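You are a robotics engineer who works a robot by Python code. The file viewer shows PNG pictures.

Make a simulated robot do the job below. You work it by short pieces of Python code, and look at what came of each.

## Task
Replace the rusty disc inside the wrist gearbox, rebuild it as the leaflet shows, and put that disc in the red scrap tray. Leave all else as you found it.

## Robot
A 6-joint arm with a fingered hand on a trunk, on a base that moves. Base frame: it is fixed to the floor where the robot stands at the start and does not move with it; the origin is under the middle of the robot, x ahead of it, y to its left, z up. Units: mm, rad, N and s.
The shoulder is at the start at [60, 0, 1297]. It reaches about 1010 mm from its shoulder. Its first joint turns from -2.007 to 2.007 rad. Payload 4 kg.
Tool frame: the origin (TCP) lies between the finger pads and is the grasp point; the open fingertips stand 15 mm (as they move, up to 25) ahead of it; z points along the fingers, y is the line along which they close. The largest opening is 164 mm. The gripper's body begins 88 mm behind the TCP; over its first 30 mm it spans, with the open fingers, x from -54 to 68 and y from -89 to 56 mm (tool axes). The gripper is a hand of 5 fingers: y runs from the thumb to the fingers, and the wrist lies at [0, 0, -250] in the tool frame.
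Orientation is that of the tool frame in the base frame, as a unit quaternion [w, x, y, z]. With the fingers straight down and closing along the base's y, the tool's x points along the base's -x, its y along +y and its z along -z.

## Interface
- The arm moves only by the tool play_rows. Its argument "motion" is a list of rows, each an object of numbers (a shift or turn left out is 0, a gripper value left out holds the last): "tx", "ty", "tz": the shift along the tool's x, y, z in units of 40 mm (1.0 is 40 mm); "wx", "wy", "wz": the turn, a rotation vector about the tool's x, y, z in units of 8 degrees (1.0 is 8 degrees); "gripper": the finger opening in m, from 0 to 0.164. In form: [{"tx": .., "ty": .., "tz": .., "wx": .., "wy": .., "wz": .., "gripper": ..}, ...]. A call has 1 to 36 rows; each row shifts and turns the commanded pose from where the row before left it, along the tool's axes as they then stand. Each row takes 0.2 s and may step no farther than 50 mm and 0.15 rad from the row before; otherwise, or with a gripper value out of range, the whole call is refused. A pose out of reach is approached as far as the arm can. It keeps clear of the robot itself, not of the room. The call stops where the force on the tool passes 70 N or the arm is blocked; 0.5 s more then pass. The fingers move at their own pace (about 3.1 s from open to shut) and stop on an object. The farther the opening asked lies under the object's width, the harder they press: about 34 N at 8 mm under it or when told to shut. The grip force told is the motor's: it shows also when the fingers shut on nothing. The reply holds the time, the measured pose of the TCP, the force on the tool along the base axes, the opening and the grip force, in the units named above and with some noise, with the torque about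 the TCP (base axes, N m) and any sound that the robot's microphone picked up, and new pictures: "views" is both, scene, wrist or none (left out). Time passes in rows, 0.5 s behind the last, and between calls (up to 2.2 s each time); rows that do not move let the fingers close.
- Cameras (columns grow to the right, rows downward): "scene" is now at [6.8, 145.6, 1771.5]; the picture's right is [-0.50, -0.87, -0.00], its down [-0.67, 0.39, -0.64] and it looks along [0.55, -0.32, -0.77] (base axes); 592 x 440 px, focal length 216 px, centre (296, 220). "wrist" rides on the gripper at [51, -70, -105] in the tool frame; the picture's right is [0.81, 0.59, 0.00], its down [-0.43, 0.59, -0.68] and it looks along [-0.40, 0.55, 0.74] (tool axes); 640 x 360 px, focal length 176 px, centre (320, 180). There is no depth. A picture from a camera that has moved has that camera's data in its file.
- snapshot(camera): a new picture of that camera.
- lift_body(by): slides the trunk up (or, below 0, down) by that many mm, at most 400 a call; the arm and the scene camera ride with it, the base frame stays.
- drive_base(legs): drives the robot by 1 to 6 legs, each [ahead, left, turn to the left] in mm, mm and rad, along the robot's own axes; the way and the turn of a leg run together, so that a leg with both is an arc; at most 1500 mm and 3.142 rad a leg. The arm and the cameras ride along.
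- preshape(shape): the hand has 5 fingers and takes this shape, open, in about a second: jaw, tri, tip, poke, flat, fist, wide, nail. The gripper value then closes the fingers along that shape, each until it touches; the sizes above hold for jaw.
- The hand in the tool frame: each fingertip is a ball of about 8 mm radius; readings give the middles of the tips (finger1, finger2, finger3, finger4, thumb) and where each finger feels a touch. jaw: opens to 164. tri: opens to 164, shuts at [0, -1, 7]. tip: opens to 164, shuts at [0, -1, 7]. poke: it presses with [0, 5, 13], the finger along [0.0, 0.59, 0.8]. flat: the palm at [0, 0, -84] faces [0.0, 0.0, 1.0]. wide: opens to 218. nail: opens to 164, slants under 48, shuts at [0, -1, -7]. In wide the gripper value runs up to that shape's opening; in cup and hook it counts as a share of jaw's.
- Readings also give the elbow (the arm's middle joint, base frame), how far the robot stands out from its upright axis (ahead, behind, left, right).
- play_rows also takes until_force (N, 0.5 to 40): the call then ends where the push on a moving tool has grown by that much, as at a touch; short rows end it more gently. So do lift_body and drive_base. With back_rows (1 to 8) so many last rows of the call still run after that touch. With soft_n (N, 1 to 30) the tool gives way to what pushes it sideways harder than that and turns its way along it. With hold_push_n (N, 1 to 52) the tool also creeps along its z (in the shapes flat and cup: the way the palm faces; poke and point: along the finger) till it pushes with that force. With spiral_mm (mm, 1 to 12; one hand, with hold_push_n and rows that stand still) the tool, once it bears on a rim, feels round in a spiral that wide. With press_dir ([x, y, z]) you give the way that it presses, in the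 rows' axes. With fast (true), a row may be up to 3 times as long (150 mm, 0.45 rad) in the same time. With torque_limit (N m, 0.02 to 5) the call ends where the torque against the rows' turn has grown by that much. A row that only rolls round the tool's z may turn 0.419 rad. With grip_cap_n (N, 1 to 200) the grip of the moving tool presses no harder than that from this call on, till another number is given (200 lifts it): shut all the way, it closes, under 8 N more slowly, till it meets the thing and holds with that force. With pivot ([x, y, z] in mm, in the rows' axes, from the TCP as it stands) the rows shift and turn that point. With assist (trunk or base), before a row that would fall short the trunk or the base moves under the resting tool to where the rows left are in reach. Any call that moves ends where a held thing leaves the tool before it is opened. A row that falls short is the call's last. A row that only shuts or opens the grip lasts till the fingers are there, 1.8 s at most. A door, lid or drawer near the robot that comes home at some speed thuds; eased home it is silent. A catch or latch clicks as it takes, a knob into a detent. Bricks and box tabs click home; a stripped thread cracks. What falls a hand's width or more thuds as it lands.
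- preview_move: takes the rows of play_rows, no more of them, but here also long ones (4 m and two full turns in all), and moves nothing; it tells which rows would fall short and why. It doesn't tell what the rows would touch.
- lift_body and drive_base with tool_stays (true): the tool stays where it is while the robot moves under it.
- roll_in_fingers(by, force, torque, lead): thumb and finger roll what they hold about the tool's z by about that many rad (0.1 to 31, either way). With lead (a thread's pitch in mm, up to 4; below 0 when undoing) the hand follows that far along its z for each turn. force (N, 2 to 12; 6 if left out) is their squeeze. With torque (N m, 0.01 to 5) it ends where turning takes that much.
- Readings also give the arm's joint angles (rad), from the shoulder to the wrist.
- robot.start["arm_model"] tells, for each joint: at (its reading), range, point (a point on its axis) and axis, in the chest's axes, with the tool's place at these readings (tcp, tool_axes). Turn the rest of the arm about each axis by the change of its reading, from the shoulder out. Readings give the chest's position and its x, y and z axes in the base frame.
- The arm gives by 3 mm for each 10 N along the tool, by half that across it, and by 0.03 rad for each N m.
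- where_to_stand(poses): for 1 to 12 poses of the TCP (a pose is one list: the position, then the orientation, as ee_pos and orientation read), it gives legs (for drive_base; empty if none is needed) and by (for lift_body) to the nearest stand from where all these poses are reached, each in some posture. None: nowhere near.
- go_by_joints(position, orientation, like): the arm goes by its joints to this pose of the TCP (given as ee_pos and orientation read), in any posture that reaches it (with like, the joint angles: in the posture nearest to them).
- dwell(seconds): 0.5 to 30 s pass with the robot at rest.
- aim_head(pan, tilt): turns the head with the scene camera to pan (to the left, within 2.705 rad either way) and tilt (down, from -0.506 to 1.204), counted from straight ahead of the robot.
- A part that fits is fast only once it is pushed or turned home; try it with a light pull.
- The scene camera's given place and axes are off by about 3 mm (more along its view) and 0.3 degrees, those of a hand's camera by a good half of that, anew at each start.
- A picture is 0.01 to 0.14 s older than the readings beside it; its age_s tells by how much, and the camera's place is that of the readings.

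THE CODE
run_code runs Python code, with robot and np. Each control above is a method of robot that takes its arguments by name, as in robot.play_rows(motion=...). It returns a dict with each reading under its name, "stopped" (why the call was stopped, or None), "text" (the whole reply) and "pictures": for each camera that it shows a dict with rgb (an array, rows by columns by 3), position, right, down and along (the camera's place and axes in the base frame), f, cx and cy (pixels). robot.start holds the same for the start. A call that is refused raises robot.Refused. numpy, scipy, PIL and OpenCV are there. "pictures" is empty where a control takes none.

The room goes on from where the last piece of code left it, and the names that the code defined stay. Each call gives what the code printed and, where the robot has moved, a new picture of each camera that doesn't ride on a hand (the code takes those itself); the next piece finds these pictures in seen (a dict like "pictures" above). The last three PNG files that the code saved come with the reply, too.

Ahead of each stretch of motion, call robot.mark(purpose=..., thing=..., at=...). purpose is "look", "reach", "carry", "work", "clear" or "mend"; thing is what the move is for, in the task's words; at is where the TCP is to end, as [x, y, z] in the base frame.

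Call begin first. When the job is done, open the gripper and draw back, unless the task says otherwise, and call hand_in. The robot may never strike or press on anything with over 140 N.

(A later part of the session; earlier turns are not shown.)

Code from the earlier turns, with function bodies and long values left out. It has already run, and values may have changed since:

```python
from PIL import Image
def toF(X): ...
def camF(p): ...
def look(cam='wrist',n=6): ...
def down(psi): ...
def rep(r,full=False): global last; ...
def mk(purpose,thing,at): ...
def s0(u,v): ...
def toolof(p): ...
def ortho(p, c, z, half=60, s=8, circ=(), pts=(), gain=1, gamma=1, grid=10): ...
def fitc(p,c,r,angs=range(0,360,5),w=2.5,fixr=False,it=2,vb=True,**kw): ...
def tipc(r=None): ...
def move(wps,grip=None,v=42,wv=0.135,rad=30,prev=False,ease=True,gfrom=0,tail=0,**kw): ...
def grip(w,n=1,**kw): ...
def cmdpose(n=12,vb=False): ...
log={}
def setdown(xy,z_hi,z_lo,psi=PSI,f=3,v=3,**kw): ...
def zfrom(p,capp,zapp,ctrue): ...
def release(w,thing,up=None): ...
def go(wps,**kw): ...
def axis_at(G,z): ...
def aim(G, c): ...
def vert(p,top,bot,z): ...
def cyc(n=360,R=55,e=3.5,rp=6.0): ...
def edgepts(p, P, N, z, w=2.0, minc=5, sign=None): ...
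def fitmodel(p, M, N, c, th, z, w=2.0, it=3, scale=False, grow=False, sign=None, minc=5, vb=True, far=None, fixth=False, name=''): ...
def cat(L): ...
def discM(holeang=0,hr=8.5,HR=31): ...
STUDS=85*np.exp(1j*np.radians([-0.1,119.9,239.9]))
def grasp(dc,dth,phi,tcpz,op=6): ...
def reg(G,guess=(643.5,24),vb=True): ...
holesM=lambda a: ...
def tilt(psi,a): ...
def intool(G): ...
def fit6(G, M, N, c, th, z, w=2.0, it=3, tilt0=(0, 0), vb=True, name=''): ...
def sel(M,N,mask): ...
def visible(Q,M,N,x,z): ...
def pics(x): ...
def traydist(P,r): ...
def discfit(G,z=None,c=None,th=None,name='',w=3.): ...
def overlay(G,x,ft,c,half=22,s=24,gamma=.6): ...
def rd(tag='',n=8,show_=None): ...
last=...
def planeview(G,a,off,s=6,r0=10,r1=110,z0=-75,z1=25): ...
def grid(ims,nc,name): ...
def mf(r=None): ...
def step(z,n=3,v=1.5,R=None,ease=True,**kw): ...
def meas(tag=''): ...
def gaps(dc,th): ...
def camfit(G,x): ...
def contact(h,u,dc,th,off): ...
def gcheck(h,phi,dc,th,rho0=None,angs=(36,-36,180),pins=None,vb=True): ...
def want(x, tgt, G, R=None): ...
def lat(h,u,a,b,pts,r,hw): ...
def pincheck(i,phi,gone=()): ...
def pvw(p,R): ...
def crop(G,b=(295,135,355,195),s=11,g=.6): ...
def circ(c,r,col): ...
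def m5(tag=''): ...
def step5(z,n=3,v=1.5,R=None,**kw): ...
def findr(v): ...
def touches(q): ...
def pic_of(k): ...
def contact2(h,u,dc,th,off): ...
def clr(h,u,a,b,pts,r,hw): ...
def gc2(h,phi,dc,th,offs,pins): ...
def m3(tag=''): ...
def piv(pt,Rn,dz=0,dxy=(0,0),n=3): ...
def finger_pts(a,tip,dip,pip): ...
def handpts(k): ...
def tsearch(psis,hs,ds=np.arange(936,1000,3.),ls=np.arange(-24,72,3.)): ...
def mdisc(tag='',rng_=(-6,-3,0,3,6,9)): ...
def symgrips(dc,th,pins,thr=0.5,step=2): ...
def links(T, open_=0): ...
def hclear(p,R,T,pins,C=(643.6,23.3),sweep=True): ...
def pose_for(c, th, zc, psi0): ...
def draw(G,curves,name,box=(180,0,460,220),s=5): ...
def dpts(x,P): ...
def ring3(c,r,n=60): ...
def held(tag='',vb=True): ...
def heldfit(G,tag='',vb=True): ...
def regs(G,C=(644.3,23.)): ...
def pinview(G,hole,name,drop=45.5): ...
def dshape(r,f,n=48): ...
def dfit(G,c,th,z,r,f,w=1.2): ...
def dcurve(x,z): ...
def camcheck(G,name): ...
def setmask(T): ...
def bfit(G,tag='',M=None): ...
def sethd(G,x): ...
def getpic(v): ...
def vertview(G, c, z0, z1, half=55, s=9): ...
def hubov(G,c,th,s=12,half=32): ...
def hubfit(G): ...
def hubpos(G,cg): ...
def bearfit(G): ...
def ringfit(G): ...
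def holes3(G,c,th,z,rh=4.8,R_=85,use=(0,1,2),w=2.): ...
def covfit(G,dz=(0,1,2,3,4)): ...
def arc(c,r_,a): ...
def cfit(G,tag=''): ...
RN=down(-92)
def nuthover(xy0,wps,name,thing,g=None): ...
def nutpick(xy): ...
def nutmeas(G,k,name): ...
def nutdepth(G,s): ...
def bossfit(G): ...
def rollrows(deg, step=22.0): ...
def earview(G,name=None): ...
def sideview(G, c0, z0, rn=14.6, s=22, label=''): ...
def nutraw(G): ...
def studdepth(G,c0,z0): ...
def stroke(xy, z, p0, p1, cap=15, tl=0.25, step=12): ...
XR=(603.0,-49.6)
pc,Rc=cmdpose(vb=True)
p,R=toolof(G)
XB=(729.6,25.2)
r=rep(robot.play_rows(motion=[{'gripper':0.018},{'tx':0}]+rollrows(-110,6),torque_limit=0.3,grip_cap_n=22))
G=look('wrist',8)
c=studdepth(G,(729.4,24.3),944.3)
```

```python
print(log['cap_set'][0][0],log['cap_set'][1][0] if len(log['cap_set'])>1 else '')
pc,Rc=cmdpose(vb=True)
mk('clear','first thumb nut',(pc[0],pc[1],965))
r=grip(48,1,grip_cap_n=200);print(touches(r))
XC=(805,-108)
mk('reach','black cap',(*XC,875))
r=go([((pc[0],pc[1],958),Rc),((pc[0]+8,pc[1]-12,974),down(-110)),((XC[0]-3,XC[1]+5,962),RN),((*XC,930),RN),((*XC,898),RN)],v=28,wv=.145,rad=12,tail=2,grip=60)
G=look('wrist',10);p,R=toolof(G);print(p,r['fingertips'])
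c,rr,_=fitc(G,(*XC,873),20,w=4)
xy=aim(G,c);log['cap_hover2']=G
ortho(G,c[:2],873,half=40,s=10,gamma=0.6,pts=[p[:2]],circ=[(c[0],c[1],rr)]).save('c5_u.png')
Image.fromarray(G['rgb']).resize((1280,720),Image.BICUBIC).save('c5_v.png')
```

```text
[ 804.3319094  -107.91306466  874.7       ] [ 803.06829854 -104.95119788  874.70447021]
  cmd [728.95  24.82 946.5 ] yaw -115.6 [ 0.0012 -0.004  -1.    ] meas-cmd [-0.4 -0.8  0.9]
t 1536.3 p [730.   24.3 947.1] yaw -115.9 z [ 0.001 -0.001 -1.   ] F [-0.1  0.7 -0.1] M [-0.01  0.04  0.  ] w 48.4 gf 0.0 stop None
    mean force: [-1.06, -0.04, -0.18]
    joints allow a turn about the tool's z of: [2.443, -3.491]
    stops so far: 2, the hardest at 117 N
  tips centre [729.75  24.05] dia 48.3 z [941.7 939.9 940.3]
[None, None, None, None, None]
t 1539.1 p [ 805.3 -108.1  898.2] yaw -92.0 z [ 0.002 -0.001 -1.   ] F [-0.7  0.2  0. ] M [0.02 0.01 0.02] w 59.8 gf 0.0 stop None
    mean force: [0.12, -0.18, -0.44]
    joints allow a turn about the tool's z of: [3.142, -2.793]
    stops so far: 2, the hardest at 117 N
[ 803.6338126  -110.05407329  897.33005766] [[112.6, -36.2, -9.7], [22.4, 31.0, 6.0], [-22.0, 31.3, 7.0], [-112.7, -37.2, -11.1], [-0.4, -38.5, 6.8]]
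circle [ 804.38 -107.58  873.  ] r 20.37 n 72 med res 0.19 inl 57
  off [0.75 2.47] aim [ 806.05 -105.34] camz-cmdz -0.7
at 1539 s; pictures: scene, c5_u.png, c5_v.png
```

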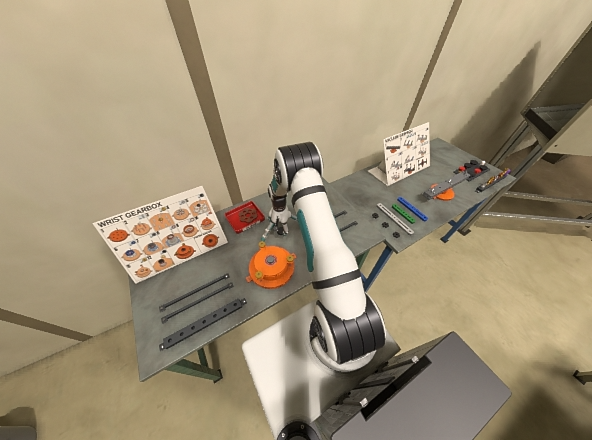

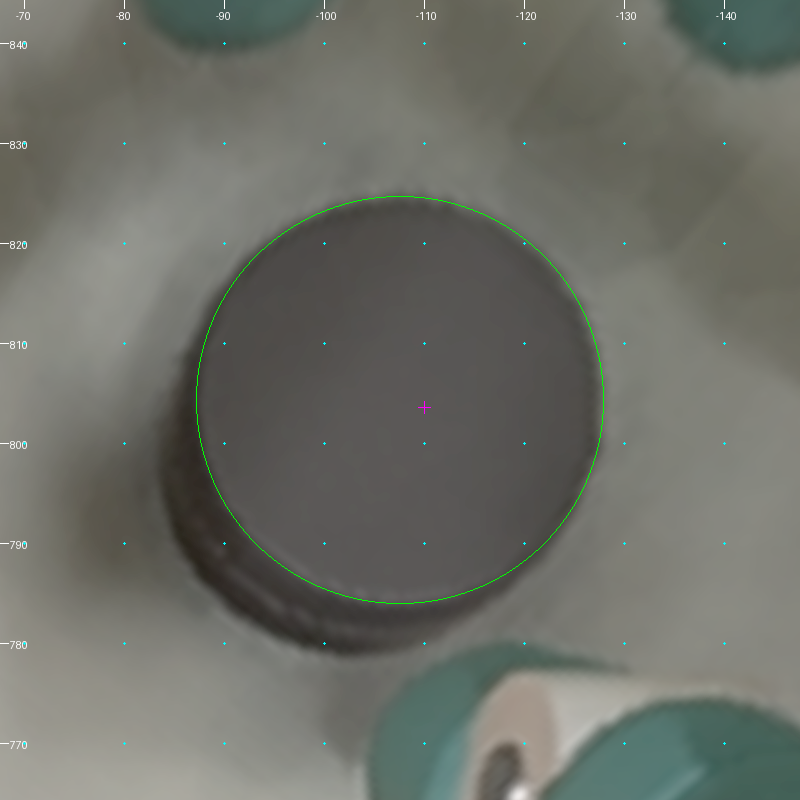

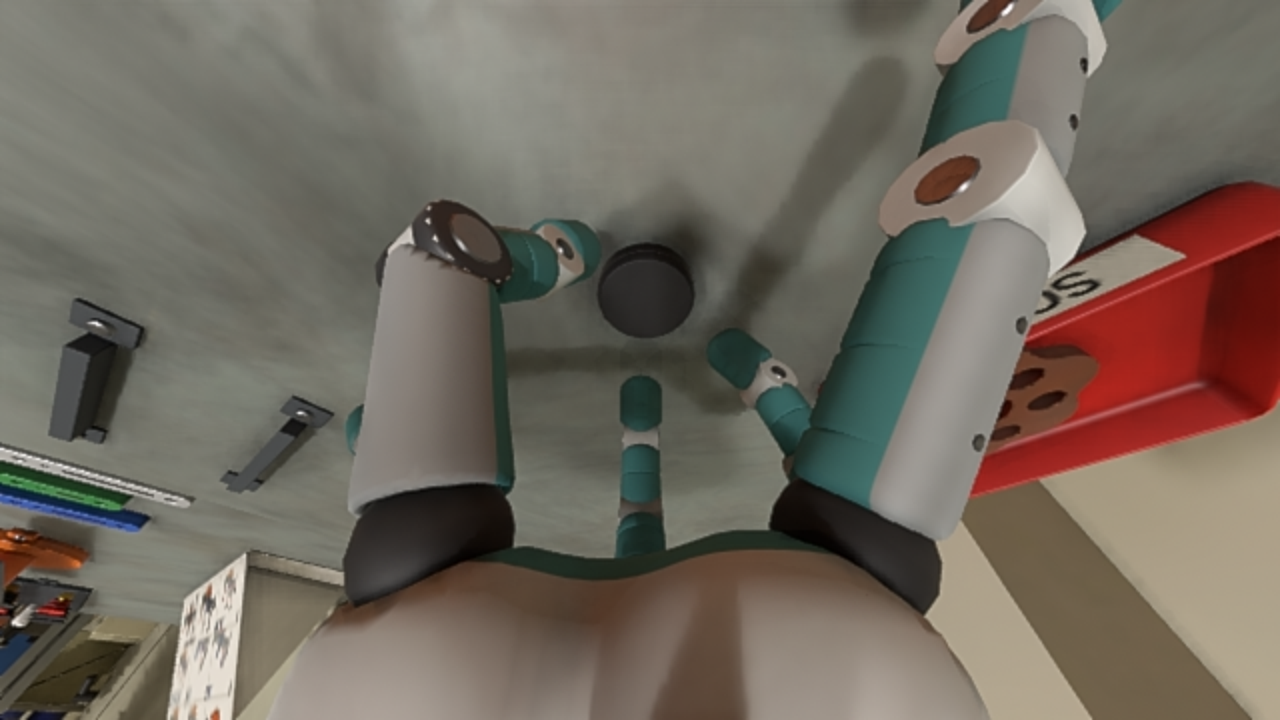

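```python
xy=(805.8,-105.8)
r=move([((*xy,880),RN)],v=9,grip=56)
r=move([((*xy,870),RN)],v=2,ease=False,until_force=2.5);print(touches(r))
r=grip(28,3,grip_cap_n=18);print(r['fingertips'],touches(r))
ok=not r['stopped'] and 33<r['grip_width']<45
if ok:
    r=move([((*xy,888),RN)],v=5,ease=False);print(touches(r))
G=look('wrist',8);p,R=toolof(G)
def capfit(G):
    p,R=toolof(G)
    for dz in (-1,0.5,2):
        c,rr,_=fitc(G,(p[0],p[1],p[2]-dz),20.4,w=3,vb=False);print(' dz',dz,c.round(2),'r %.2f'%rr,'rel',(c[:2]-p[:2]).round(2))
capfit(G)
ortho(G,p[:2],p[2]-0.5,half=40,s=10,gamma=0.6,pts=[p[:2]],circ=[(p[0],p[1],20.4)],grid=5).save('c5_w.png')
```

```text
t 1540.1 p [ 805.7 -107.4  879.7] yaw -92.0 z [ 0.002 -0.001 -1.   ] F [-0.5  0.4  0. ] M [ 0.    0.   -0.02] w 53.6 gf 0.0 stop None
    joints allow a turn about the tool's z of: [3.142, -2.793]
    stops so far: 2, the hardest at 117 N
t 1541.5 p [ 805.  -106.1  874.9] yaw -92.0 z [ 0.003 -0.002 -1.   ] F [-0.3 -0.6  0.2] M [0.03 0.02 0.03] w 55.1 gf 0.0 stop stopped in row 5: the force on the tool changed by as much as was asked; the commanded pose now lies on the row's line, as far along as the tool got
    joints allow a turn about the tool's z of: [3.142, -2.793]
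    stops so far: 2, the hardest at 117 N
    stopped in row 5: the force on the tool changed by as much as was asked; the commanded pose now lies on the row's line, as far along as the tool got
[None, None, None, None, None]
t 1543.2 p [ 804.9 -106.2  874.9] yaw -92.0 z [ 0.002 -0.001 -1.   ] F [-0.6  0.7 -0.3] M [-0.01 -0.   -0.01] w 39.3 gf 17.5 stop None
    mean force: [-0.04, -0.06, 0.8]
    touch: [-, [12.3, 17.2, 6.8], [-12.9, 18.0, 7.2], -, [-0.9, -22.2, 6.6]]
    joints allow a turn about the tool's z of: [3.142, -2.793]
    stops so far: 2, the hardest at 117 N
  tips centre [ 805.71 -105.83] dia 35.9 z [869.1 868.  868.9]
[[97.7, -32.3, 1.3], [16.6, 21.0, 5.8], [-15.6, 21.2, 7.0], [-97.5, -30.8, 0.8], [0.4, -25.2, 6.0]] [None, [12.3, 17.2, 6.8], [-12.9, 18.0, 7.2], None, [-0.9, -22.2, 6.6]]
t 1544.2 p [ 805.4 -105.9  887.9] yaw -92.0 z [ 0.002 -0.001 -1.   ] F [-0.1 -0.3 -0.7] M [ 0.01 -0.04  0.03] w 39.3 gf 18.2 stop None
    touch: [-, [11.6, 16.6, 6.7], [-13.7, 18.1, 7.6], -, [-1.7, -22.7, 6.8]]
    joints allow a turn about the tool's z of: [3.142, -2.793]
    stops so far: 2, the hardest at 117 N
[None, [11.6, 16.6, 6.7], [-13.7, 18.1, 7.6], None, [-1.7, -22.7, 6.8]]
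 dz -1 [ 801.56 -106.87  888.25] r 19.64 rel [-2.41  1.19]
 dz 0.5 [ 802.51 -107.59  886.75] r 19.93 rel [-1.46  0.47]
 dz 2 [ 803.47 -108.34  885.25] r 20.21 rel [-0.5  -0.27]
at 1544 s; pictures: scene, c5_w.png
```

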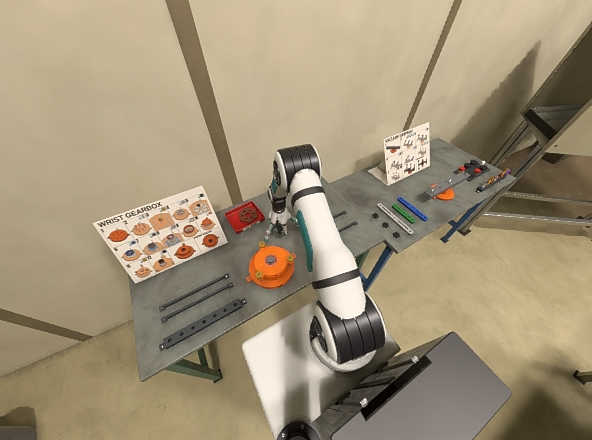

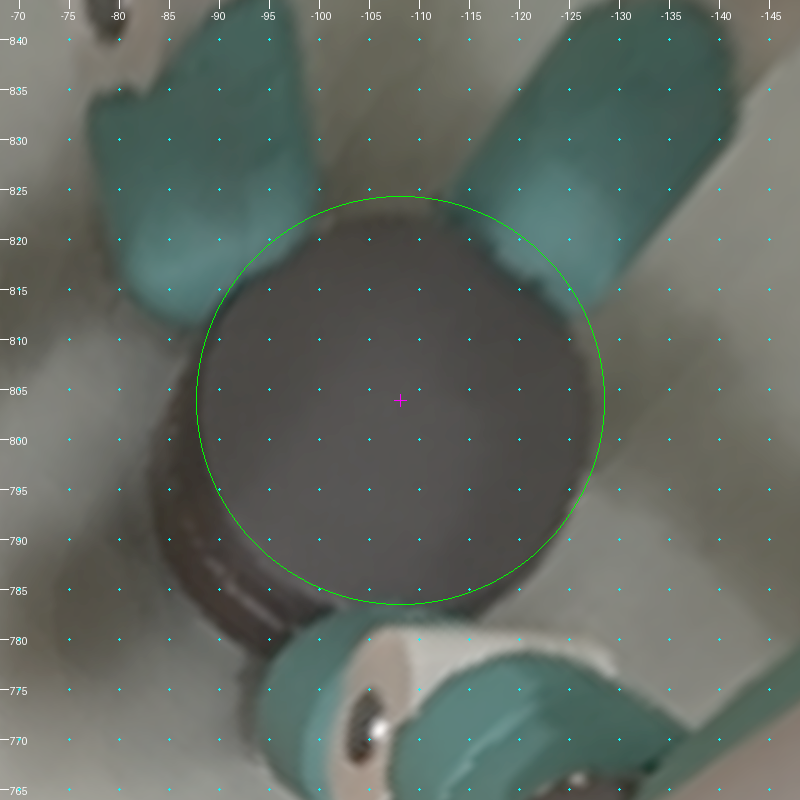

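```python
XK=(644.4,24.6);RK=down(-30)
mk('carry','black cap',(*XK,946))
r=move([((804,-105,955),RN),((780,-85,982),down(-86)),((652,18,982),down(-34)),((*XK,966),RK)],v=28,wv=.14,rad=20,tail=2);print(touches(r))
G=look('wrist',10);log['cap_over']=G;p,R=toolof(G);print(p,G['position']);cmdpose(vb=True)
capfit(G)
ortho(G,(644.5,23.5),930,half=105,s=5,gamma=0.8,grid=10,pts=[p[:2]],circ=[(644.5,23.5,26),(644.5,23.5,71.8)]).save('c5_x.png')
ortho(G,(644.5,23.5),930,half=35,s=12,gamma=0.7,grid=5,pts=[p[:2]],circ=[(644.5,23.5,26)]).save('c5_y.png')
```

```text
t 1547.4 p [643.7  24.5 964.2] yaw -29.9 z [-0.004  0.    -1.   ] F [ 0.1 -0.3  0.3] M [ 0.01  0.   -0.03] w 38.6 gf 17.6 stop None
    mean force: [0.06, -0.29, -0.28]
    touch: [-, [12.0, 18.5, 6.0], [-13.9, 17.8, 6.9], -, [-1.3, -21.3, 7.0]]
    joints allow a turn about the tool's z of: [4.014, -1.92]
    stops so far: 2, the hardest at 117 N
[None, [12.0, 18.5, 6.0], [-13.9, 17.8, 6.9], None, [-1.3, -21.3, 7.0]]
[644.37284492  25.82383361 962.72792538] [ 565.53171632  -10.00189173 1069.        ]
  cmd [644.84  25.15 966.01] yaw -30.0 [ 5.e-04 -7.e-04 -1.e+00] meas-cmd [-1.1 -0.7 -1.8]
 dz -1 [642.21  24.69 963.73] r 19.23 rel [-2.16 -1.13]
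 dz 0.5 [641.55  24.54 962.23] r 20.70 rel [-2.82 -1.29]
 dz 2 [642.62  25.02 960.73] r 20.99 rel [-1.75 -0.81]
at 1547 s; pictures: scene, c5_x.png, c5_y.png
```

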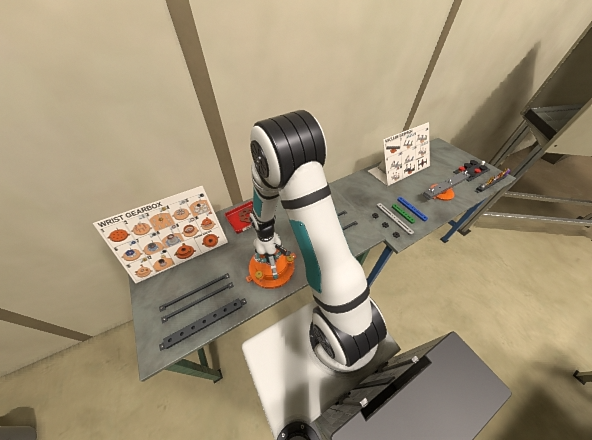

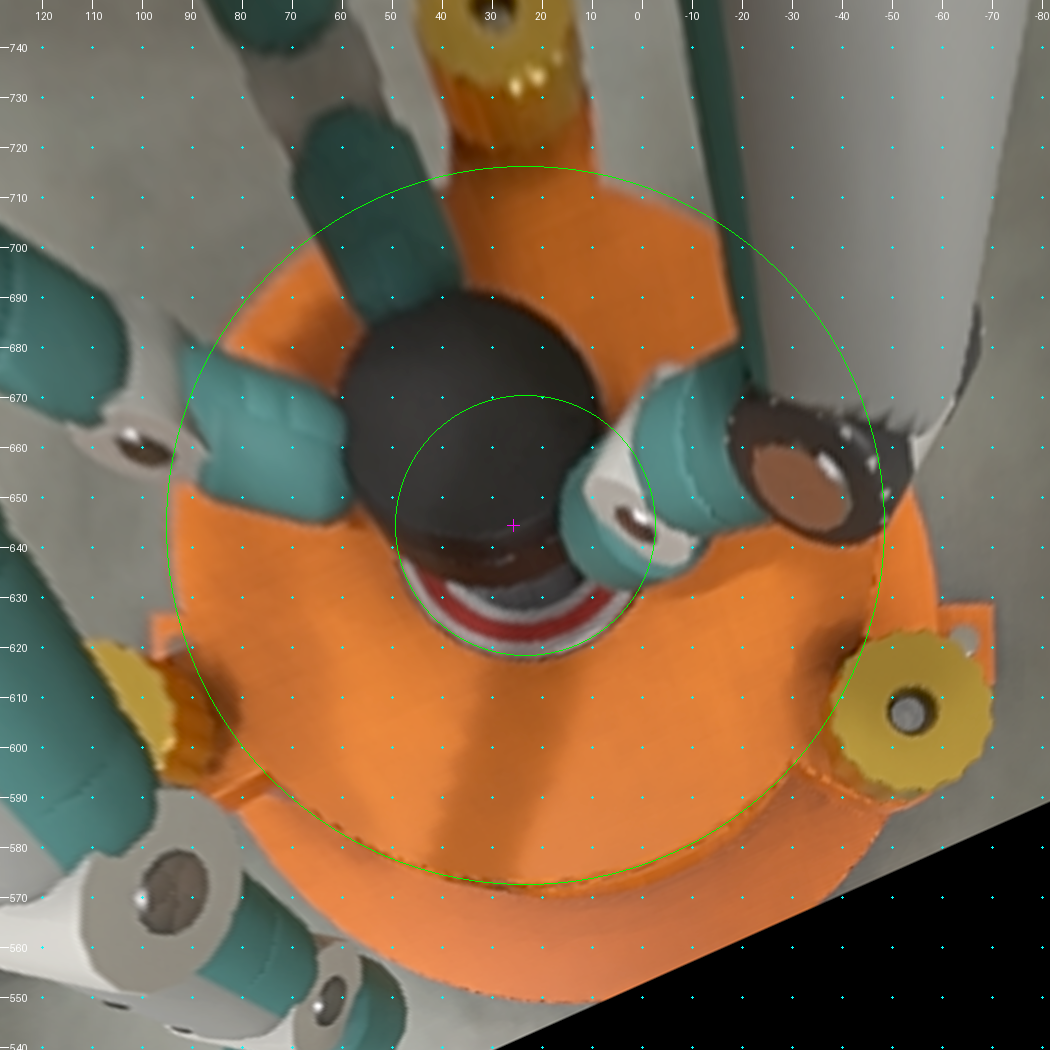

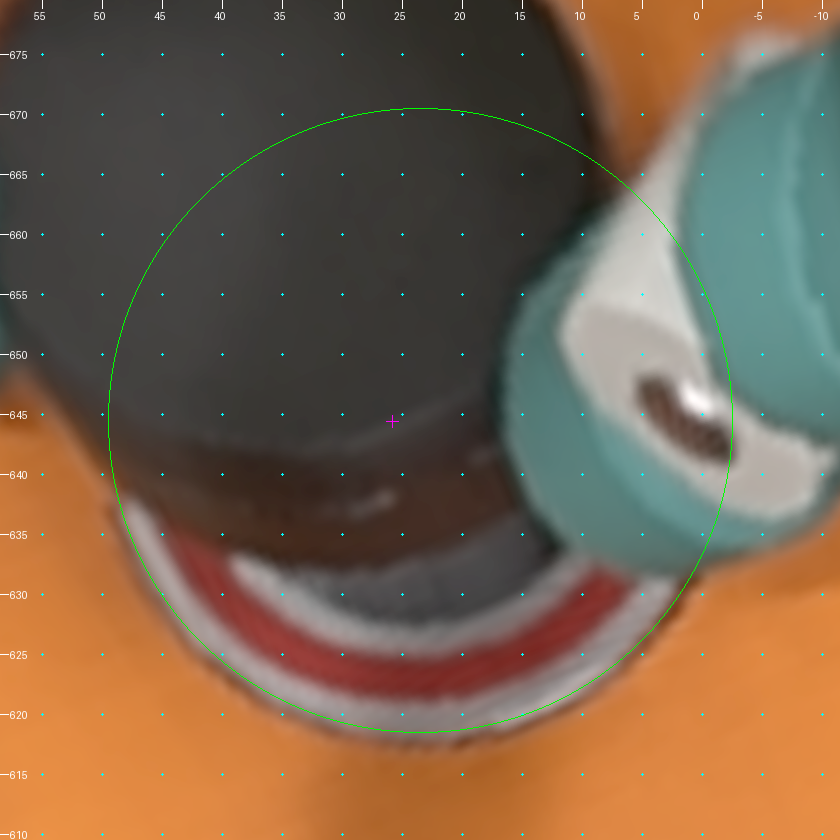

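```python
for dz in (1.5,2.5):
    c,rr,E=fitc(G,(p[0],p[1],p[2]-dz),20.3,angs=list(range(-70,10,3))+list(range(40,75,3)),w=2,fixr=True)
for r0_ in (16.2,19,22.7,25.2):
    cb,rb_,_=fitc(G,(643.6,23.4,929.5),r0_,angs=range(140,235,2),w=1.0)
co,ro2,_=fitc(G,(643.6,23.4,930),71.8,angs=list(range(15,50,3))+list(range(75,110,3))+list(range(140,220,3))+list(range(325,345,3)),w=2)
cR,_,_=fitc(G,(602.5,-50.5,944.3),14.6,w=3);cB,_,_=fitc(G,(729.4,24,944.3),4.5,w=2)
print('centre from nuts',cR[:2]+[42.63,73.54],cB[:2]-[85,-.15])
ortho(G,p[:2],p[2]-2.3,half=32,s=12,gamma=0.5,pts=[p[:2]],circ=[(c[0],c[1],20.3)],grid=5).save('c5_z.png')
```

```text
circle [643.18  25.36 961.23] r 20.30 n 39 med res 0.13 inl 37
circle [644.14  25.76 960.23] r 20.30 n 39 med res 0.18 inl 35
circle [643.35  24.14 929.5 ] r 15.90 n 48 med res 0.06 inl 48
circle [643.87  24.31 929.5 ] r 18.85 n 48 med res 0.07 inl 48
circle [644.54  24.38 929.5 ] r 23.37 n 48 med res 0.05 inl 48
circle [642.49  23.51 929.5 ] r 24.32 n 48 med res 0.08 inl 48
circle [643.79  23.43 930.  ] r 70.88 n 52 med res 0.27 inl 33
circle [603.32 -49.41 944.3 ] r 14.31 n 72 med res 0.27 inl 61
circle [729.44  25.67 944.3 ] r 4.34 n 72 med res 0.22 inl 56
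centre from nuts [645.95436792  24.12587748] [644.43788875  25.82114508]
at 1547 s; pictures: c5_z.png
```

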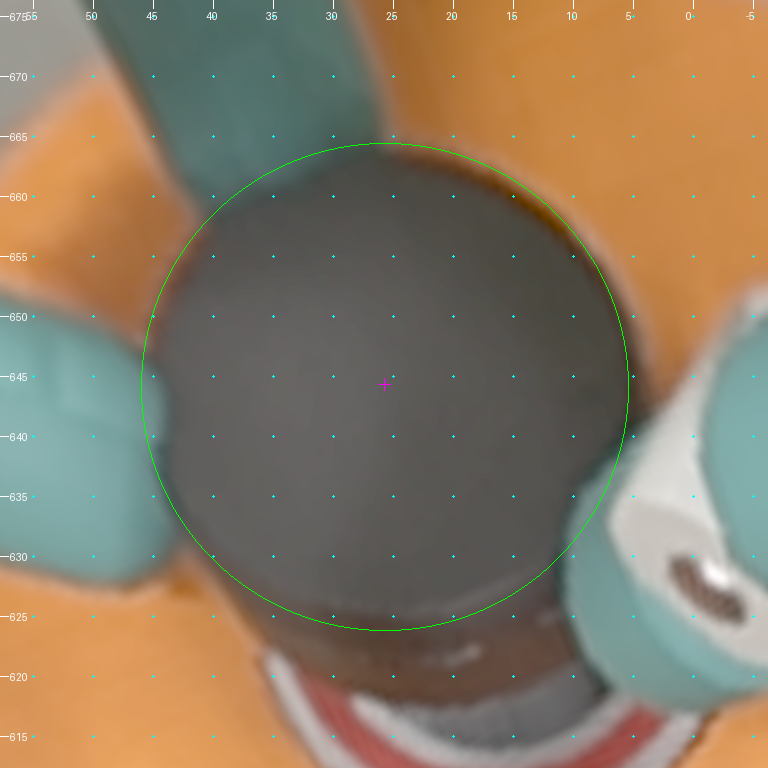

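```python
XK=(644.5,24.4)
r=move([((*XK,958),RK)],v=4,ease=False)
r=move([((*XK,945),RK)],v=1.5,ease=False,until_force=4);print(touches(r),r['fingertips'])
cmdpose(vb=True)
G=look('wrist',8);p,R=toolof(G);print(p)
def capview(G):
    return Image.fromarray(np.clip(255*(G['rgb']/255.)**0.6,0,255).astype(np.uint8)).crop((270,105,370,205)).resize((800,800),Image.BICUBIC)
capview(G).save('c6_a.png')
```

```text
t 1548.4 p [644.7  24.2 957.7] yaw -29.9 z [-0.004  0.    -1.   ] F [ 0.3 -0.7 -0.3] M [ 0.    0.02 -0.01] w 38.9 gf 18.0 stop None
    touch: [-, [12.1, 19.0, 6.5], [-14.6, 18.3, 6.8], -, [-1.1, -21.6, 7.0]]
    joints allow a turn about the tool's z of: [4.014, -1.92]
    stops so far: 2, the hardest at 117 N
t 1550.8 p [644.8  25.3 948. ] yaw -29.9 z [-0.004  0.    -1.   ] F [-0.5  0.2  3.9] M [-0.02 -0.01 -0.02] w 39.2 gf 18.2 stop stopped in row 9: the force on the tool changed by as much as was asked; the commanded pose now lies on the row's line, as far along as the tool got
    touch: [-, [12.6, 17.4, 5.6], [-13.6, 17.9, 7.2], -, [-1.0, -21.9, 6.6]]
    joints allow a turn about the tool's z of: [4.014, -1.92]
    stops so far: 2, the hardest at 117 N
    stopped in row 9: the force on the tool changed by as much as was asked; the commanded pose now lies on the row's line, as far along as the tool got
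[None, [12.6, 17.4, 5.6], [-13.6, 17.9, 7.2], None, [-1.0, -21.9, 6.6]] [[89.4, -29.3, 5.1], [14.8, 21.1, 6.5], [-16.6, 22.2, 6.0], [-90.0, -28.6, 5.6], [0.4, -25.2, 6.0]]
  cmd [644.25  24.23 948.2 ] yaw -30.1 [ 8.e-04  1.e-04 -1.e+00] meas-cmd [ 0.6  1.1 -0.2]
[644.1576843   23.34102536 947.93254834]
at 1551 s; pictures: scene, c6_a.png
```

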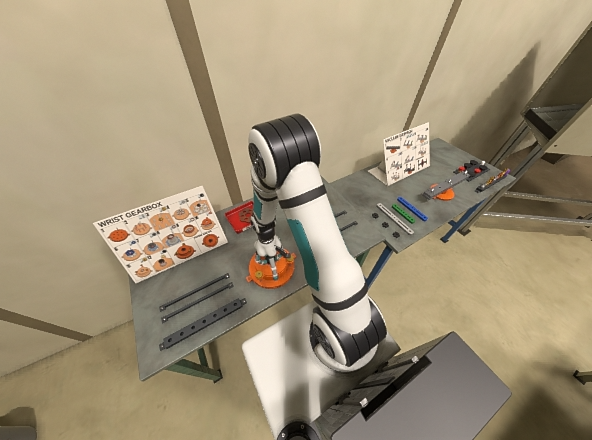

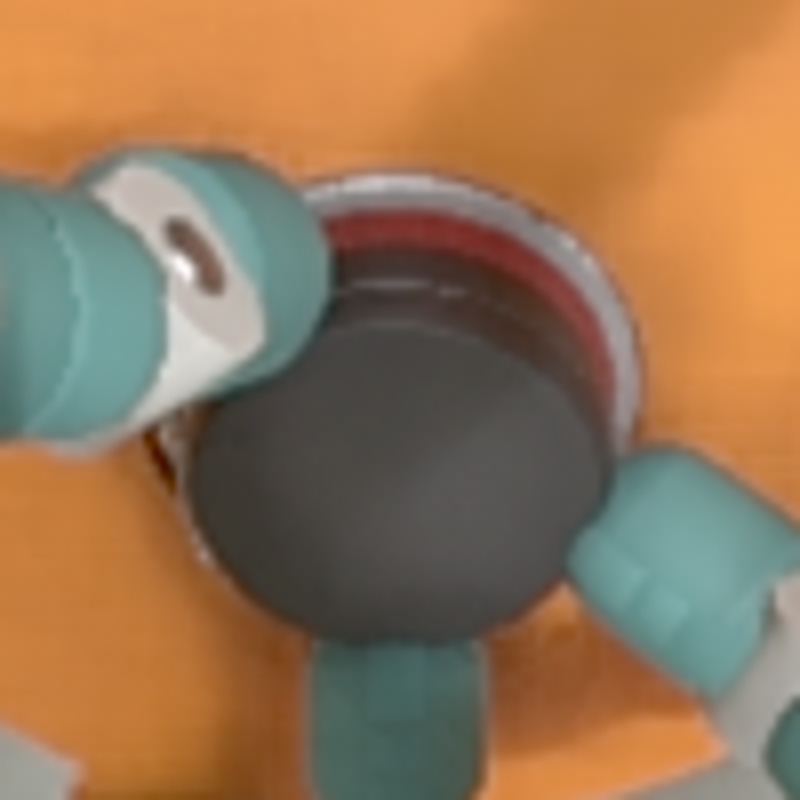

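```python
mk('work','black cap',(*XK,946))
r=move([((644.4,24.4,939),RK)],v=1.0,ease=False,until_force=18,grip_cap_n=30);print(touches(r),r['fingertips'])
cmdpose(vb=True)
G=look('wrist',8);p,R=toolof(G);print(p)
capview(G).save('c6_b.png')
c,rr,E=fitc(G,(p[0],p[1],p[2]-2.3),20.3,angs=list(range(-70,10,3))+list(range(40,75,3)),w=2.5,fixr=True)
```

```text
t 1553.0 p [645.1  25.  945.3] yaw -30.1 z [ 0.002 -0.    -1.   ] F [-2.3 -0.7 14.7] M [-0.02 -0.04 -0.04] w 40.4 gf 30.0 stop None
    touch: [-, [13.6, 16.9, 5.7], [-12.7, 17.9, 6.8], -, [-1.2, -20.5, 5.9]]
    joints allow a turn about the tool's z of: [4.014, -1.92]
    heard: snap
    stops so far: 2, the hardest at 117 N
[None, [13.6, 16.9, 5.7], [-12.7, 17.9, 6.8], None, [-1.2, -20.5, 5.9]] [[89.4, -29.3, 5.1], [14.4, 19.8, 5.5], [-15.4, 21.7, 4.5], [-90.0, -28.6, 5.6], [-0.2, -25.6, 5.2]]
  cmd [643.85  24.83 939.09] yaw -30.1 [-0.001  -0.0012 -1.    ] meas-cmd [1.3 0.2 6.2]
[644.36367968  24.39324022 944.88658318]
circle [646.22  24.9  942.59] r 20.30 n 39 med res 0.14 inl 37
at 1553 s; pictures: scene, c6_b.png
```

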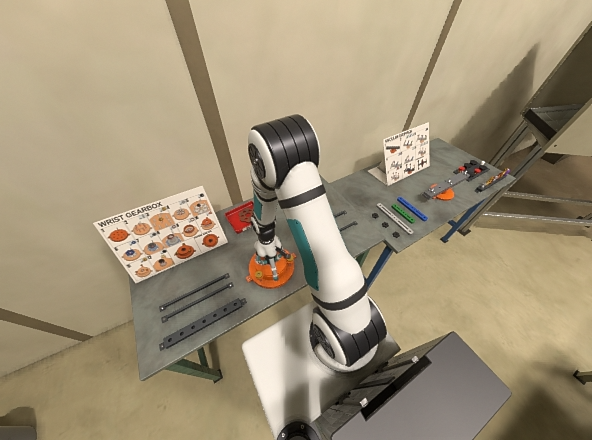

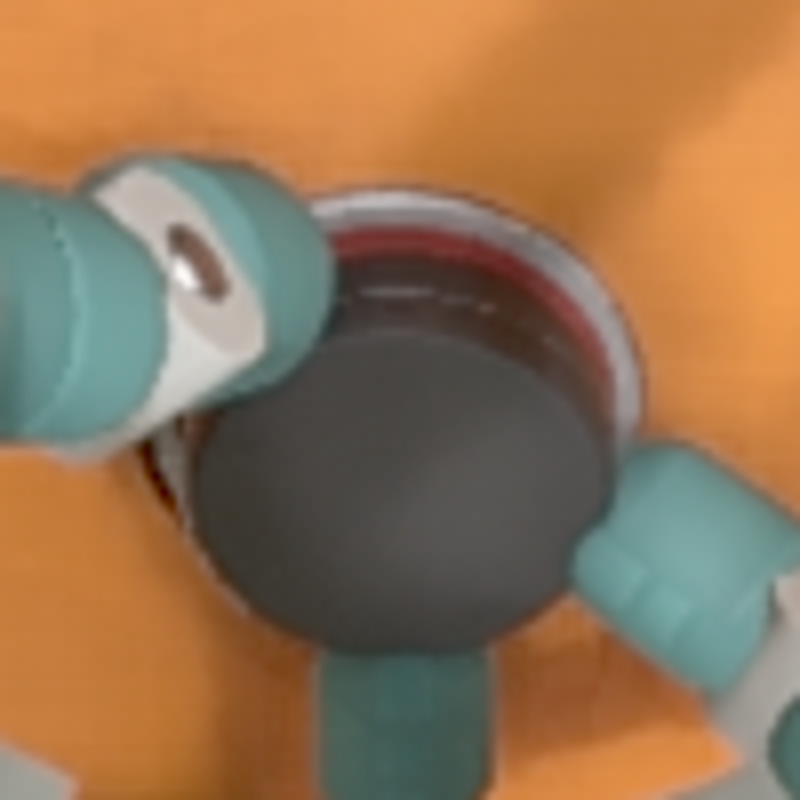

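```python
r=move([((644.4,24.4,948.0),RK)],v=2.5,ease=False,tail=3);print(touches(r))
G=look('wrist',8);p,R=toolof(G);print(p)
capview(G).save('c6_c.png')
```

```text
t 1554.5 p [644.5  24.4 947.3] yaw -29.8 z [-0.002  0.002 -1.   ] F [-1.7  0.7 -2.4] M [ 0.04 -0.07  0.  ] w 40.2 gf 30.4 stop None
    mean force: [-0.71, 1.13, -2.61]
    touch: [-, [13.2, 17.6, 5.8], [-13.8, 17.5, 6.4], -, [-1.2, -20.3, 6.5]]
    joints allow a turn about the tool's z of: [4.014, -1.92]
    stops so far: 2, the hardest at 117 N
[None, [13.2, 17.6, 5.8], [-13.8, 17.5, 6.4], None, [-1.2, -20.3, 6.5]]
[644.38926248  23.64341344 945.75342649]
at 1555 s; pictures: scene, c6_c.png
```

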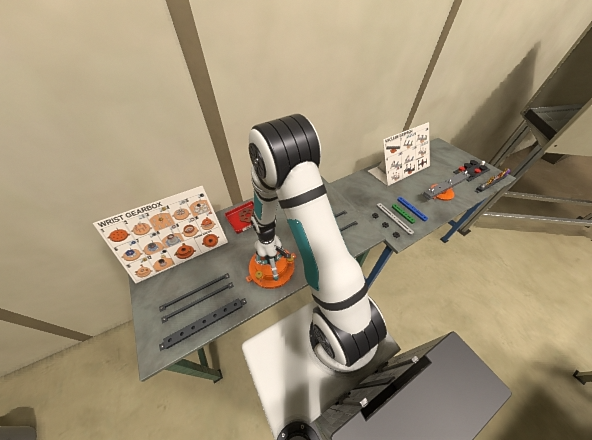

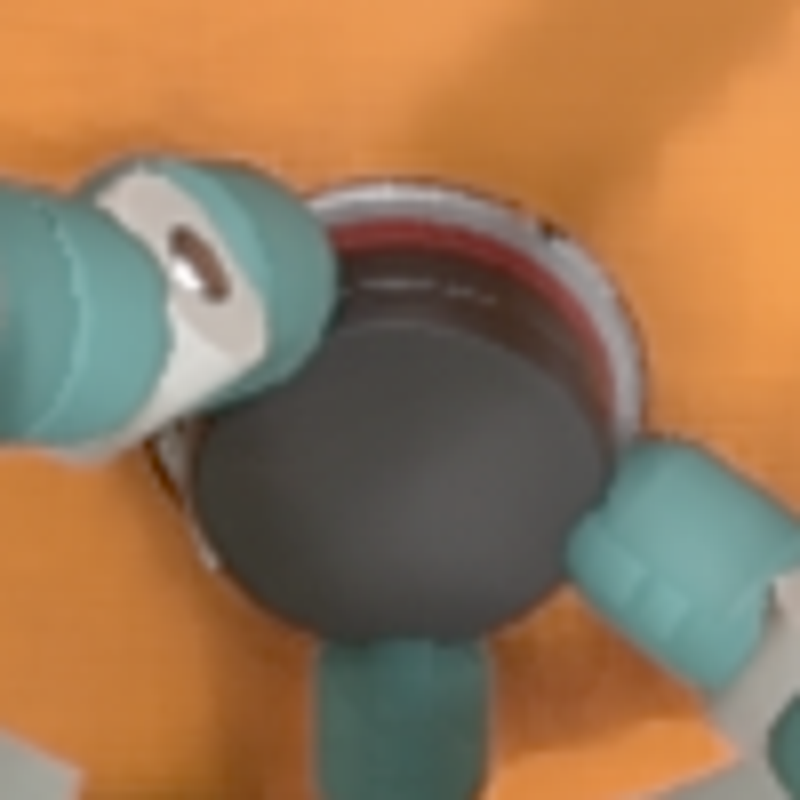

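```python
mk('clear','black cap',(690,-130,1100))
r=grip(62,1,grip_cap_n=200);print(touches(r))
r=go([((644.4,24.4,975),RK),((644.4,24.4,1010),RK)],v=16,grip=110,gfrom=2)
G=look('wrist',10);log['final_top']=G;p,R=toolof(G)
ortho(G,(644.5,23.5),930,half=125,s=4.4,gamma=0.8,grid=0,circ=[(644.5,23.5,71.8)]).save('c6_d.png')
c,rr,_=fitc(G,(644.3,23.8,944),20.3,w=3)
for s_ in STUDS: studdepth(G,(644.5+s_.real,23.8+s_.imag),944.3)
r=go([((655,-10,1060),RK),((690,-130,1100),RK)],v=30,rad=30,tail=1)
G=look('wrist',10);log['final_far']=G
Image.fromarray(G['rgb']).resize((1280,720),Image.BICUBIC).save('c6_e.png')
S=look('scene',14);log['final_scene']=S
Image.fromarray(S['rgb']).crop((80,110,530,390)).resize((1575,980),Image.BICUBIC).save('c6_f.png')
```

```text
t 1556.1 p [645.1  24.9 948. ] yaw -29.8 z [-0.004  0.002 -1.   ] F [ 0.7 -0.1 -0.8] M [-0.03  0.01 -0.02] w 63.3 gf 0.0 stop None
    mean force: [-0.05, 0.39, -0.9]
    joints allow a turn about the tool's z of: [4.014, -1.92]
    stops so far: 2, the hardest at 117 N
  tips centre [644.68  24.85] dia 61.7 z [942.1 941.6 942.2]
[None, None, None, None, None]
t 1557.7 p [ 644.6   24.2 1011.3] yaw -29.8 z [-0.004  0.002 -1.   ] F [ 0.3 -0.1  0.7] M [-0.03  0.03  0.02] w 108.9 gf 0.1 stop None
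    joints allow a turn about the tool's z of: [4.014, -1.92]
    stops so far: 2, the hardest at 117 N
circle [642.4   23.14 944.  ] r 21.31 n 72 med res 0.22 inl 50
nut [728.22  24.67 944.3 ] r 14.14 stud tip depth 2.13 (contrast 2.6)
nut [600.16  97.38 944.3 ] r 14.39 stud tip depth 2.07 (contrast 6.5)
nut [601.98 -50.46 944.3 ] r 14.39 stud tip depth 2.21 (contrast 10.1)
t 1560.5 p [ 688.9 -129.7 1100.1] yaw -29.8 z [-0.004  0.002 -1.   ] F [-0.   0.1 -0.2] M [-0.02 -0.01 -0.04] w 109.0 gf 0.1 stop None
    joints allow a turn about the tool's z of: [4.363, -1.571]
    stops so far: 2, the hardest at 117 N
at 1561 s; pictures: scene, c6_d.png, c6_e.png, c6_f.png
```

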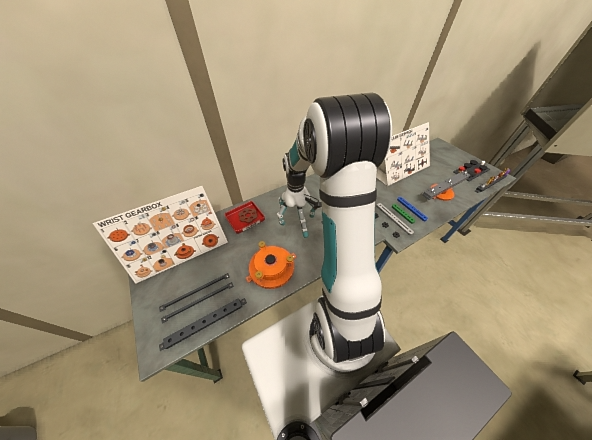

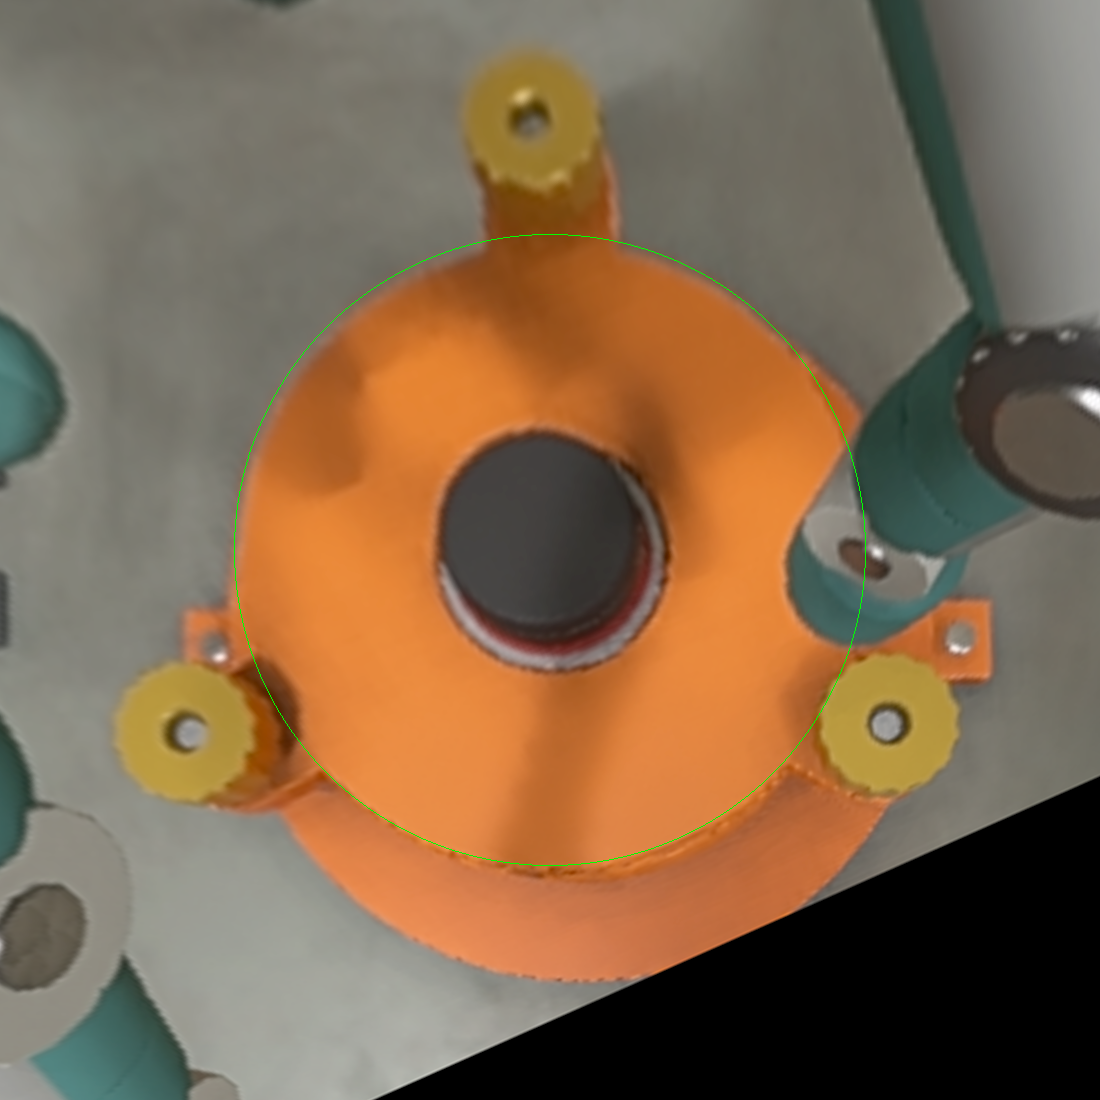

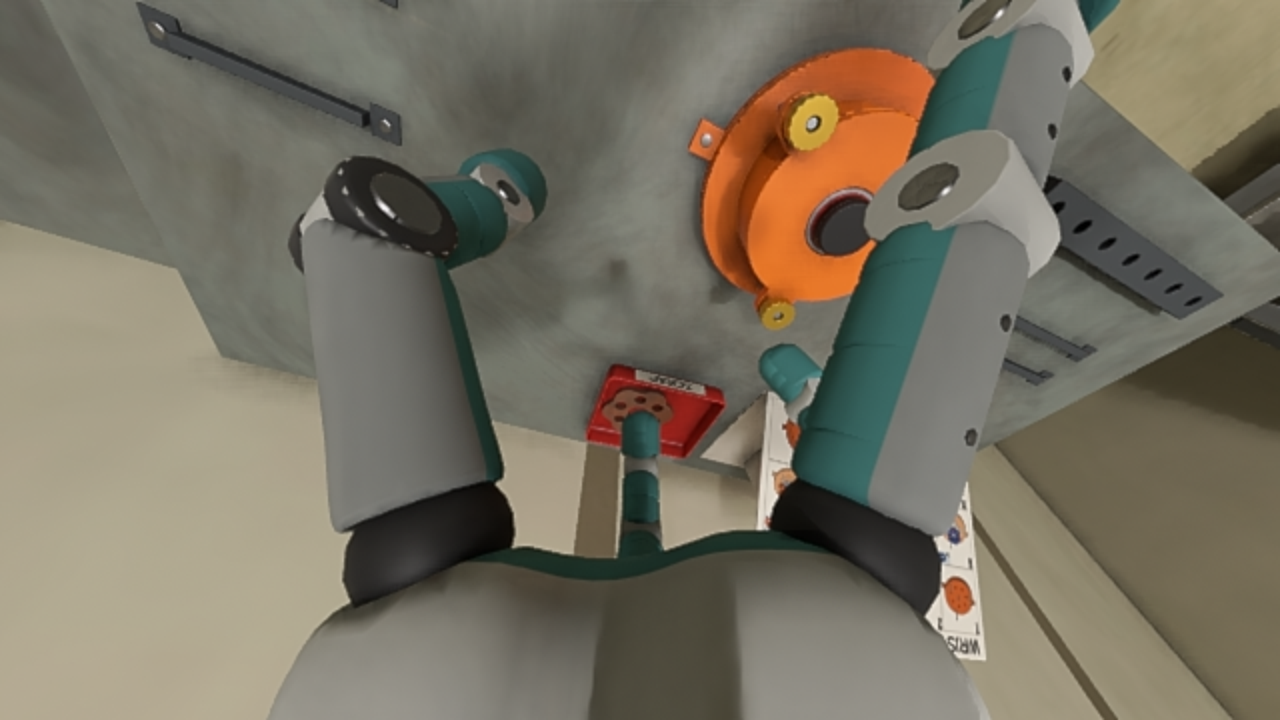

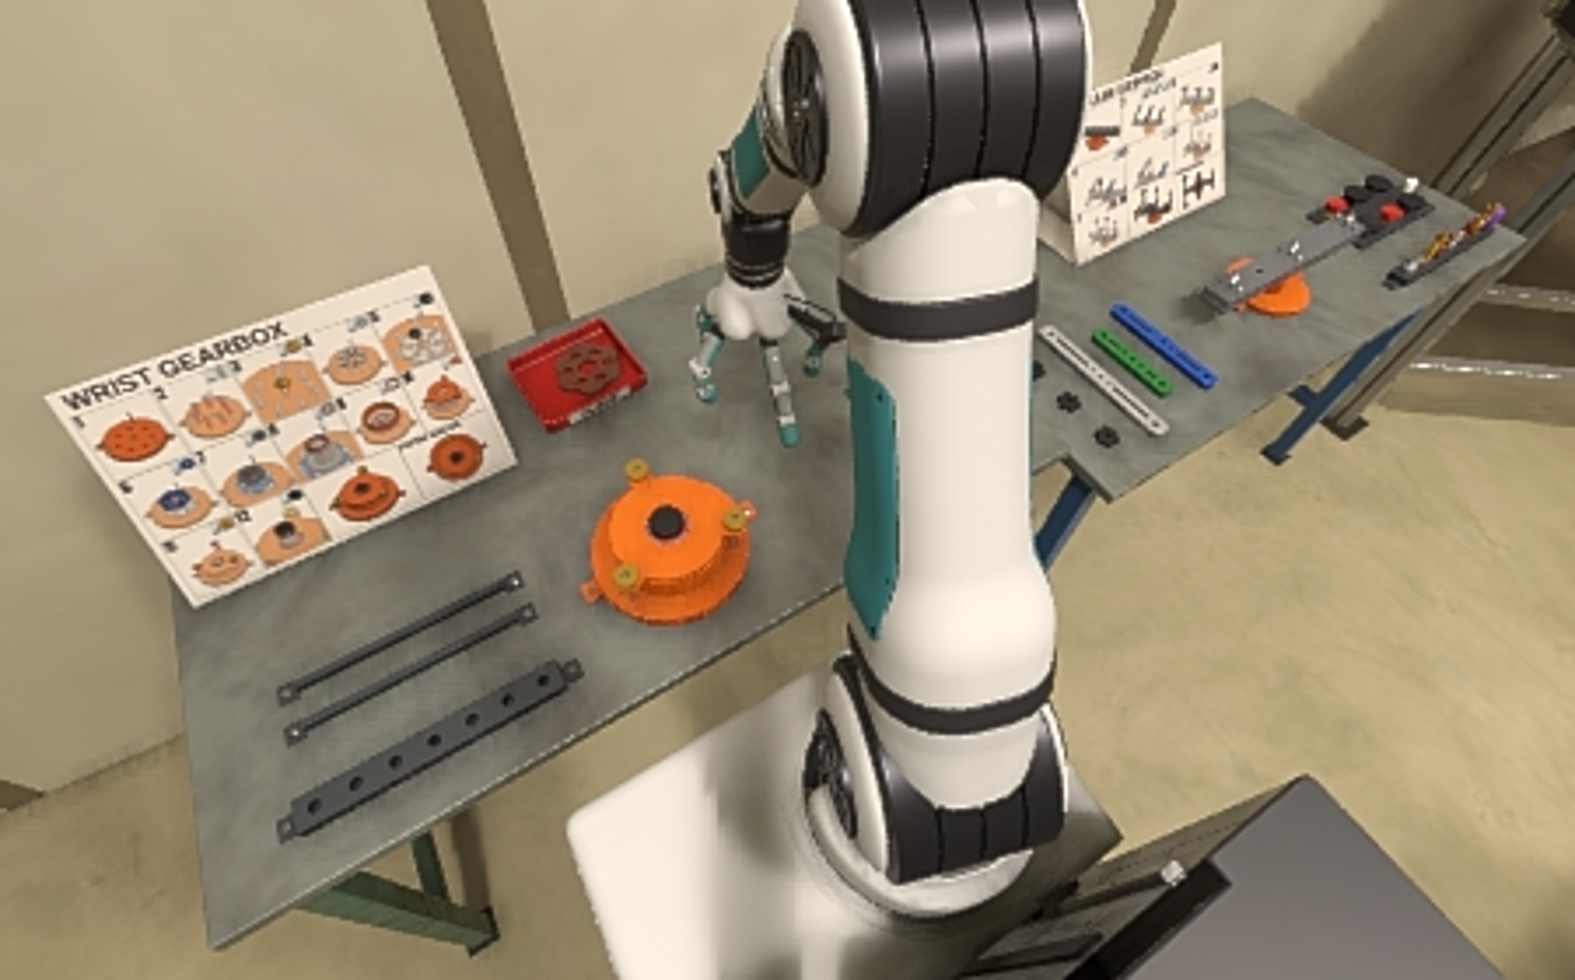

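```python
S0=camF(robot.start['pictures']['scene'])
a=ortho(S0,(800,-150),862,half=800,s=1.0,grid=0).crop((0,450,1600,1150))
b=ortho(S,(800,-150),862,half=800,s=1.0,grid=0).crop((0,450,1600,1150))
W=Image.new('RGB',(1600,1400));W.paste(a,(0,0));W.paste(b,(0,700));W.save('c6_g.png')
r=rep(robot.dwell(seconds=0.5)) if False else None
print(last['grip_width'],last['finger_force'],touches(last))
```

```text
109.0 0.1 [None, None, None, None, None]
at 1561 s; pictures: c6_g.png
```

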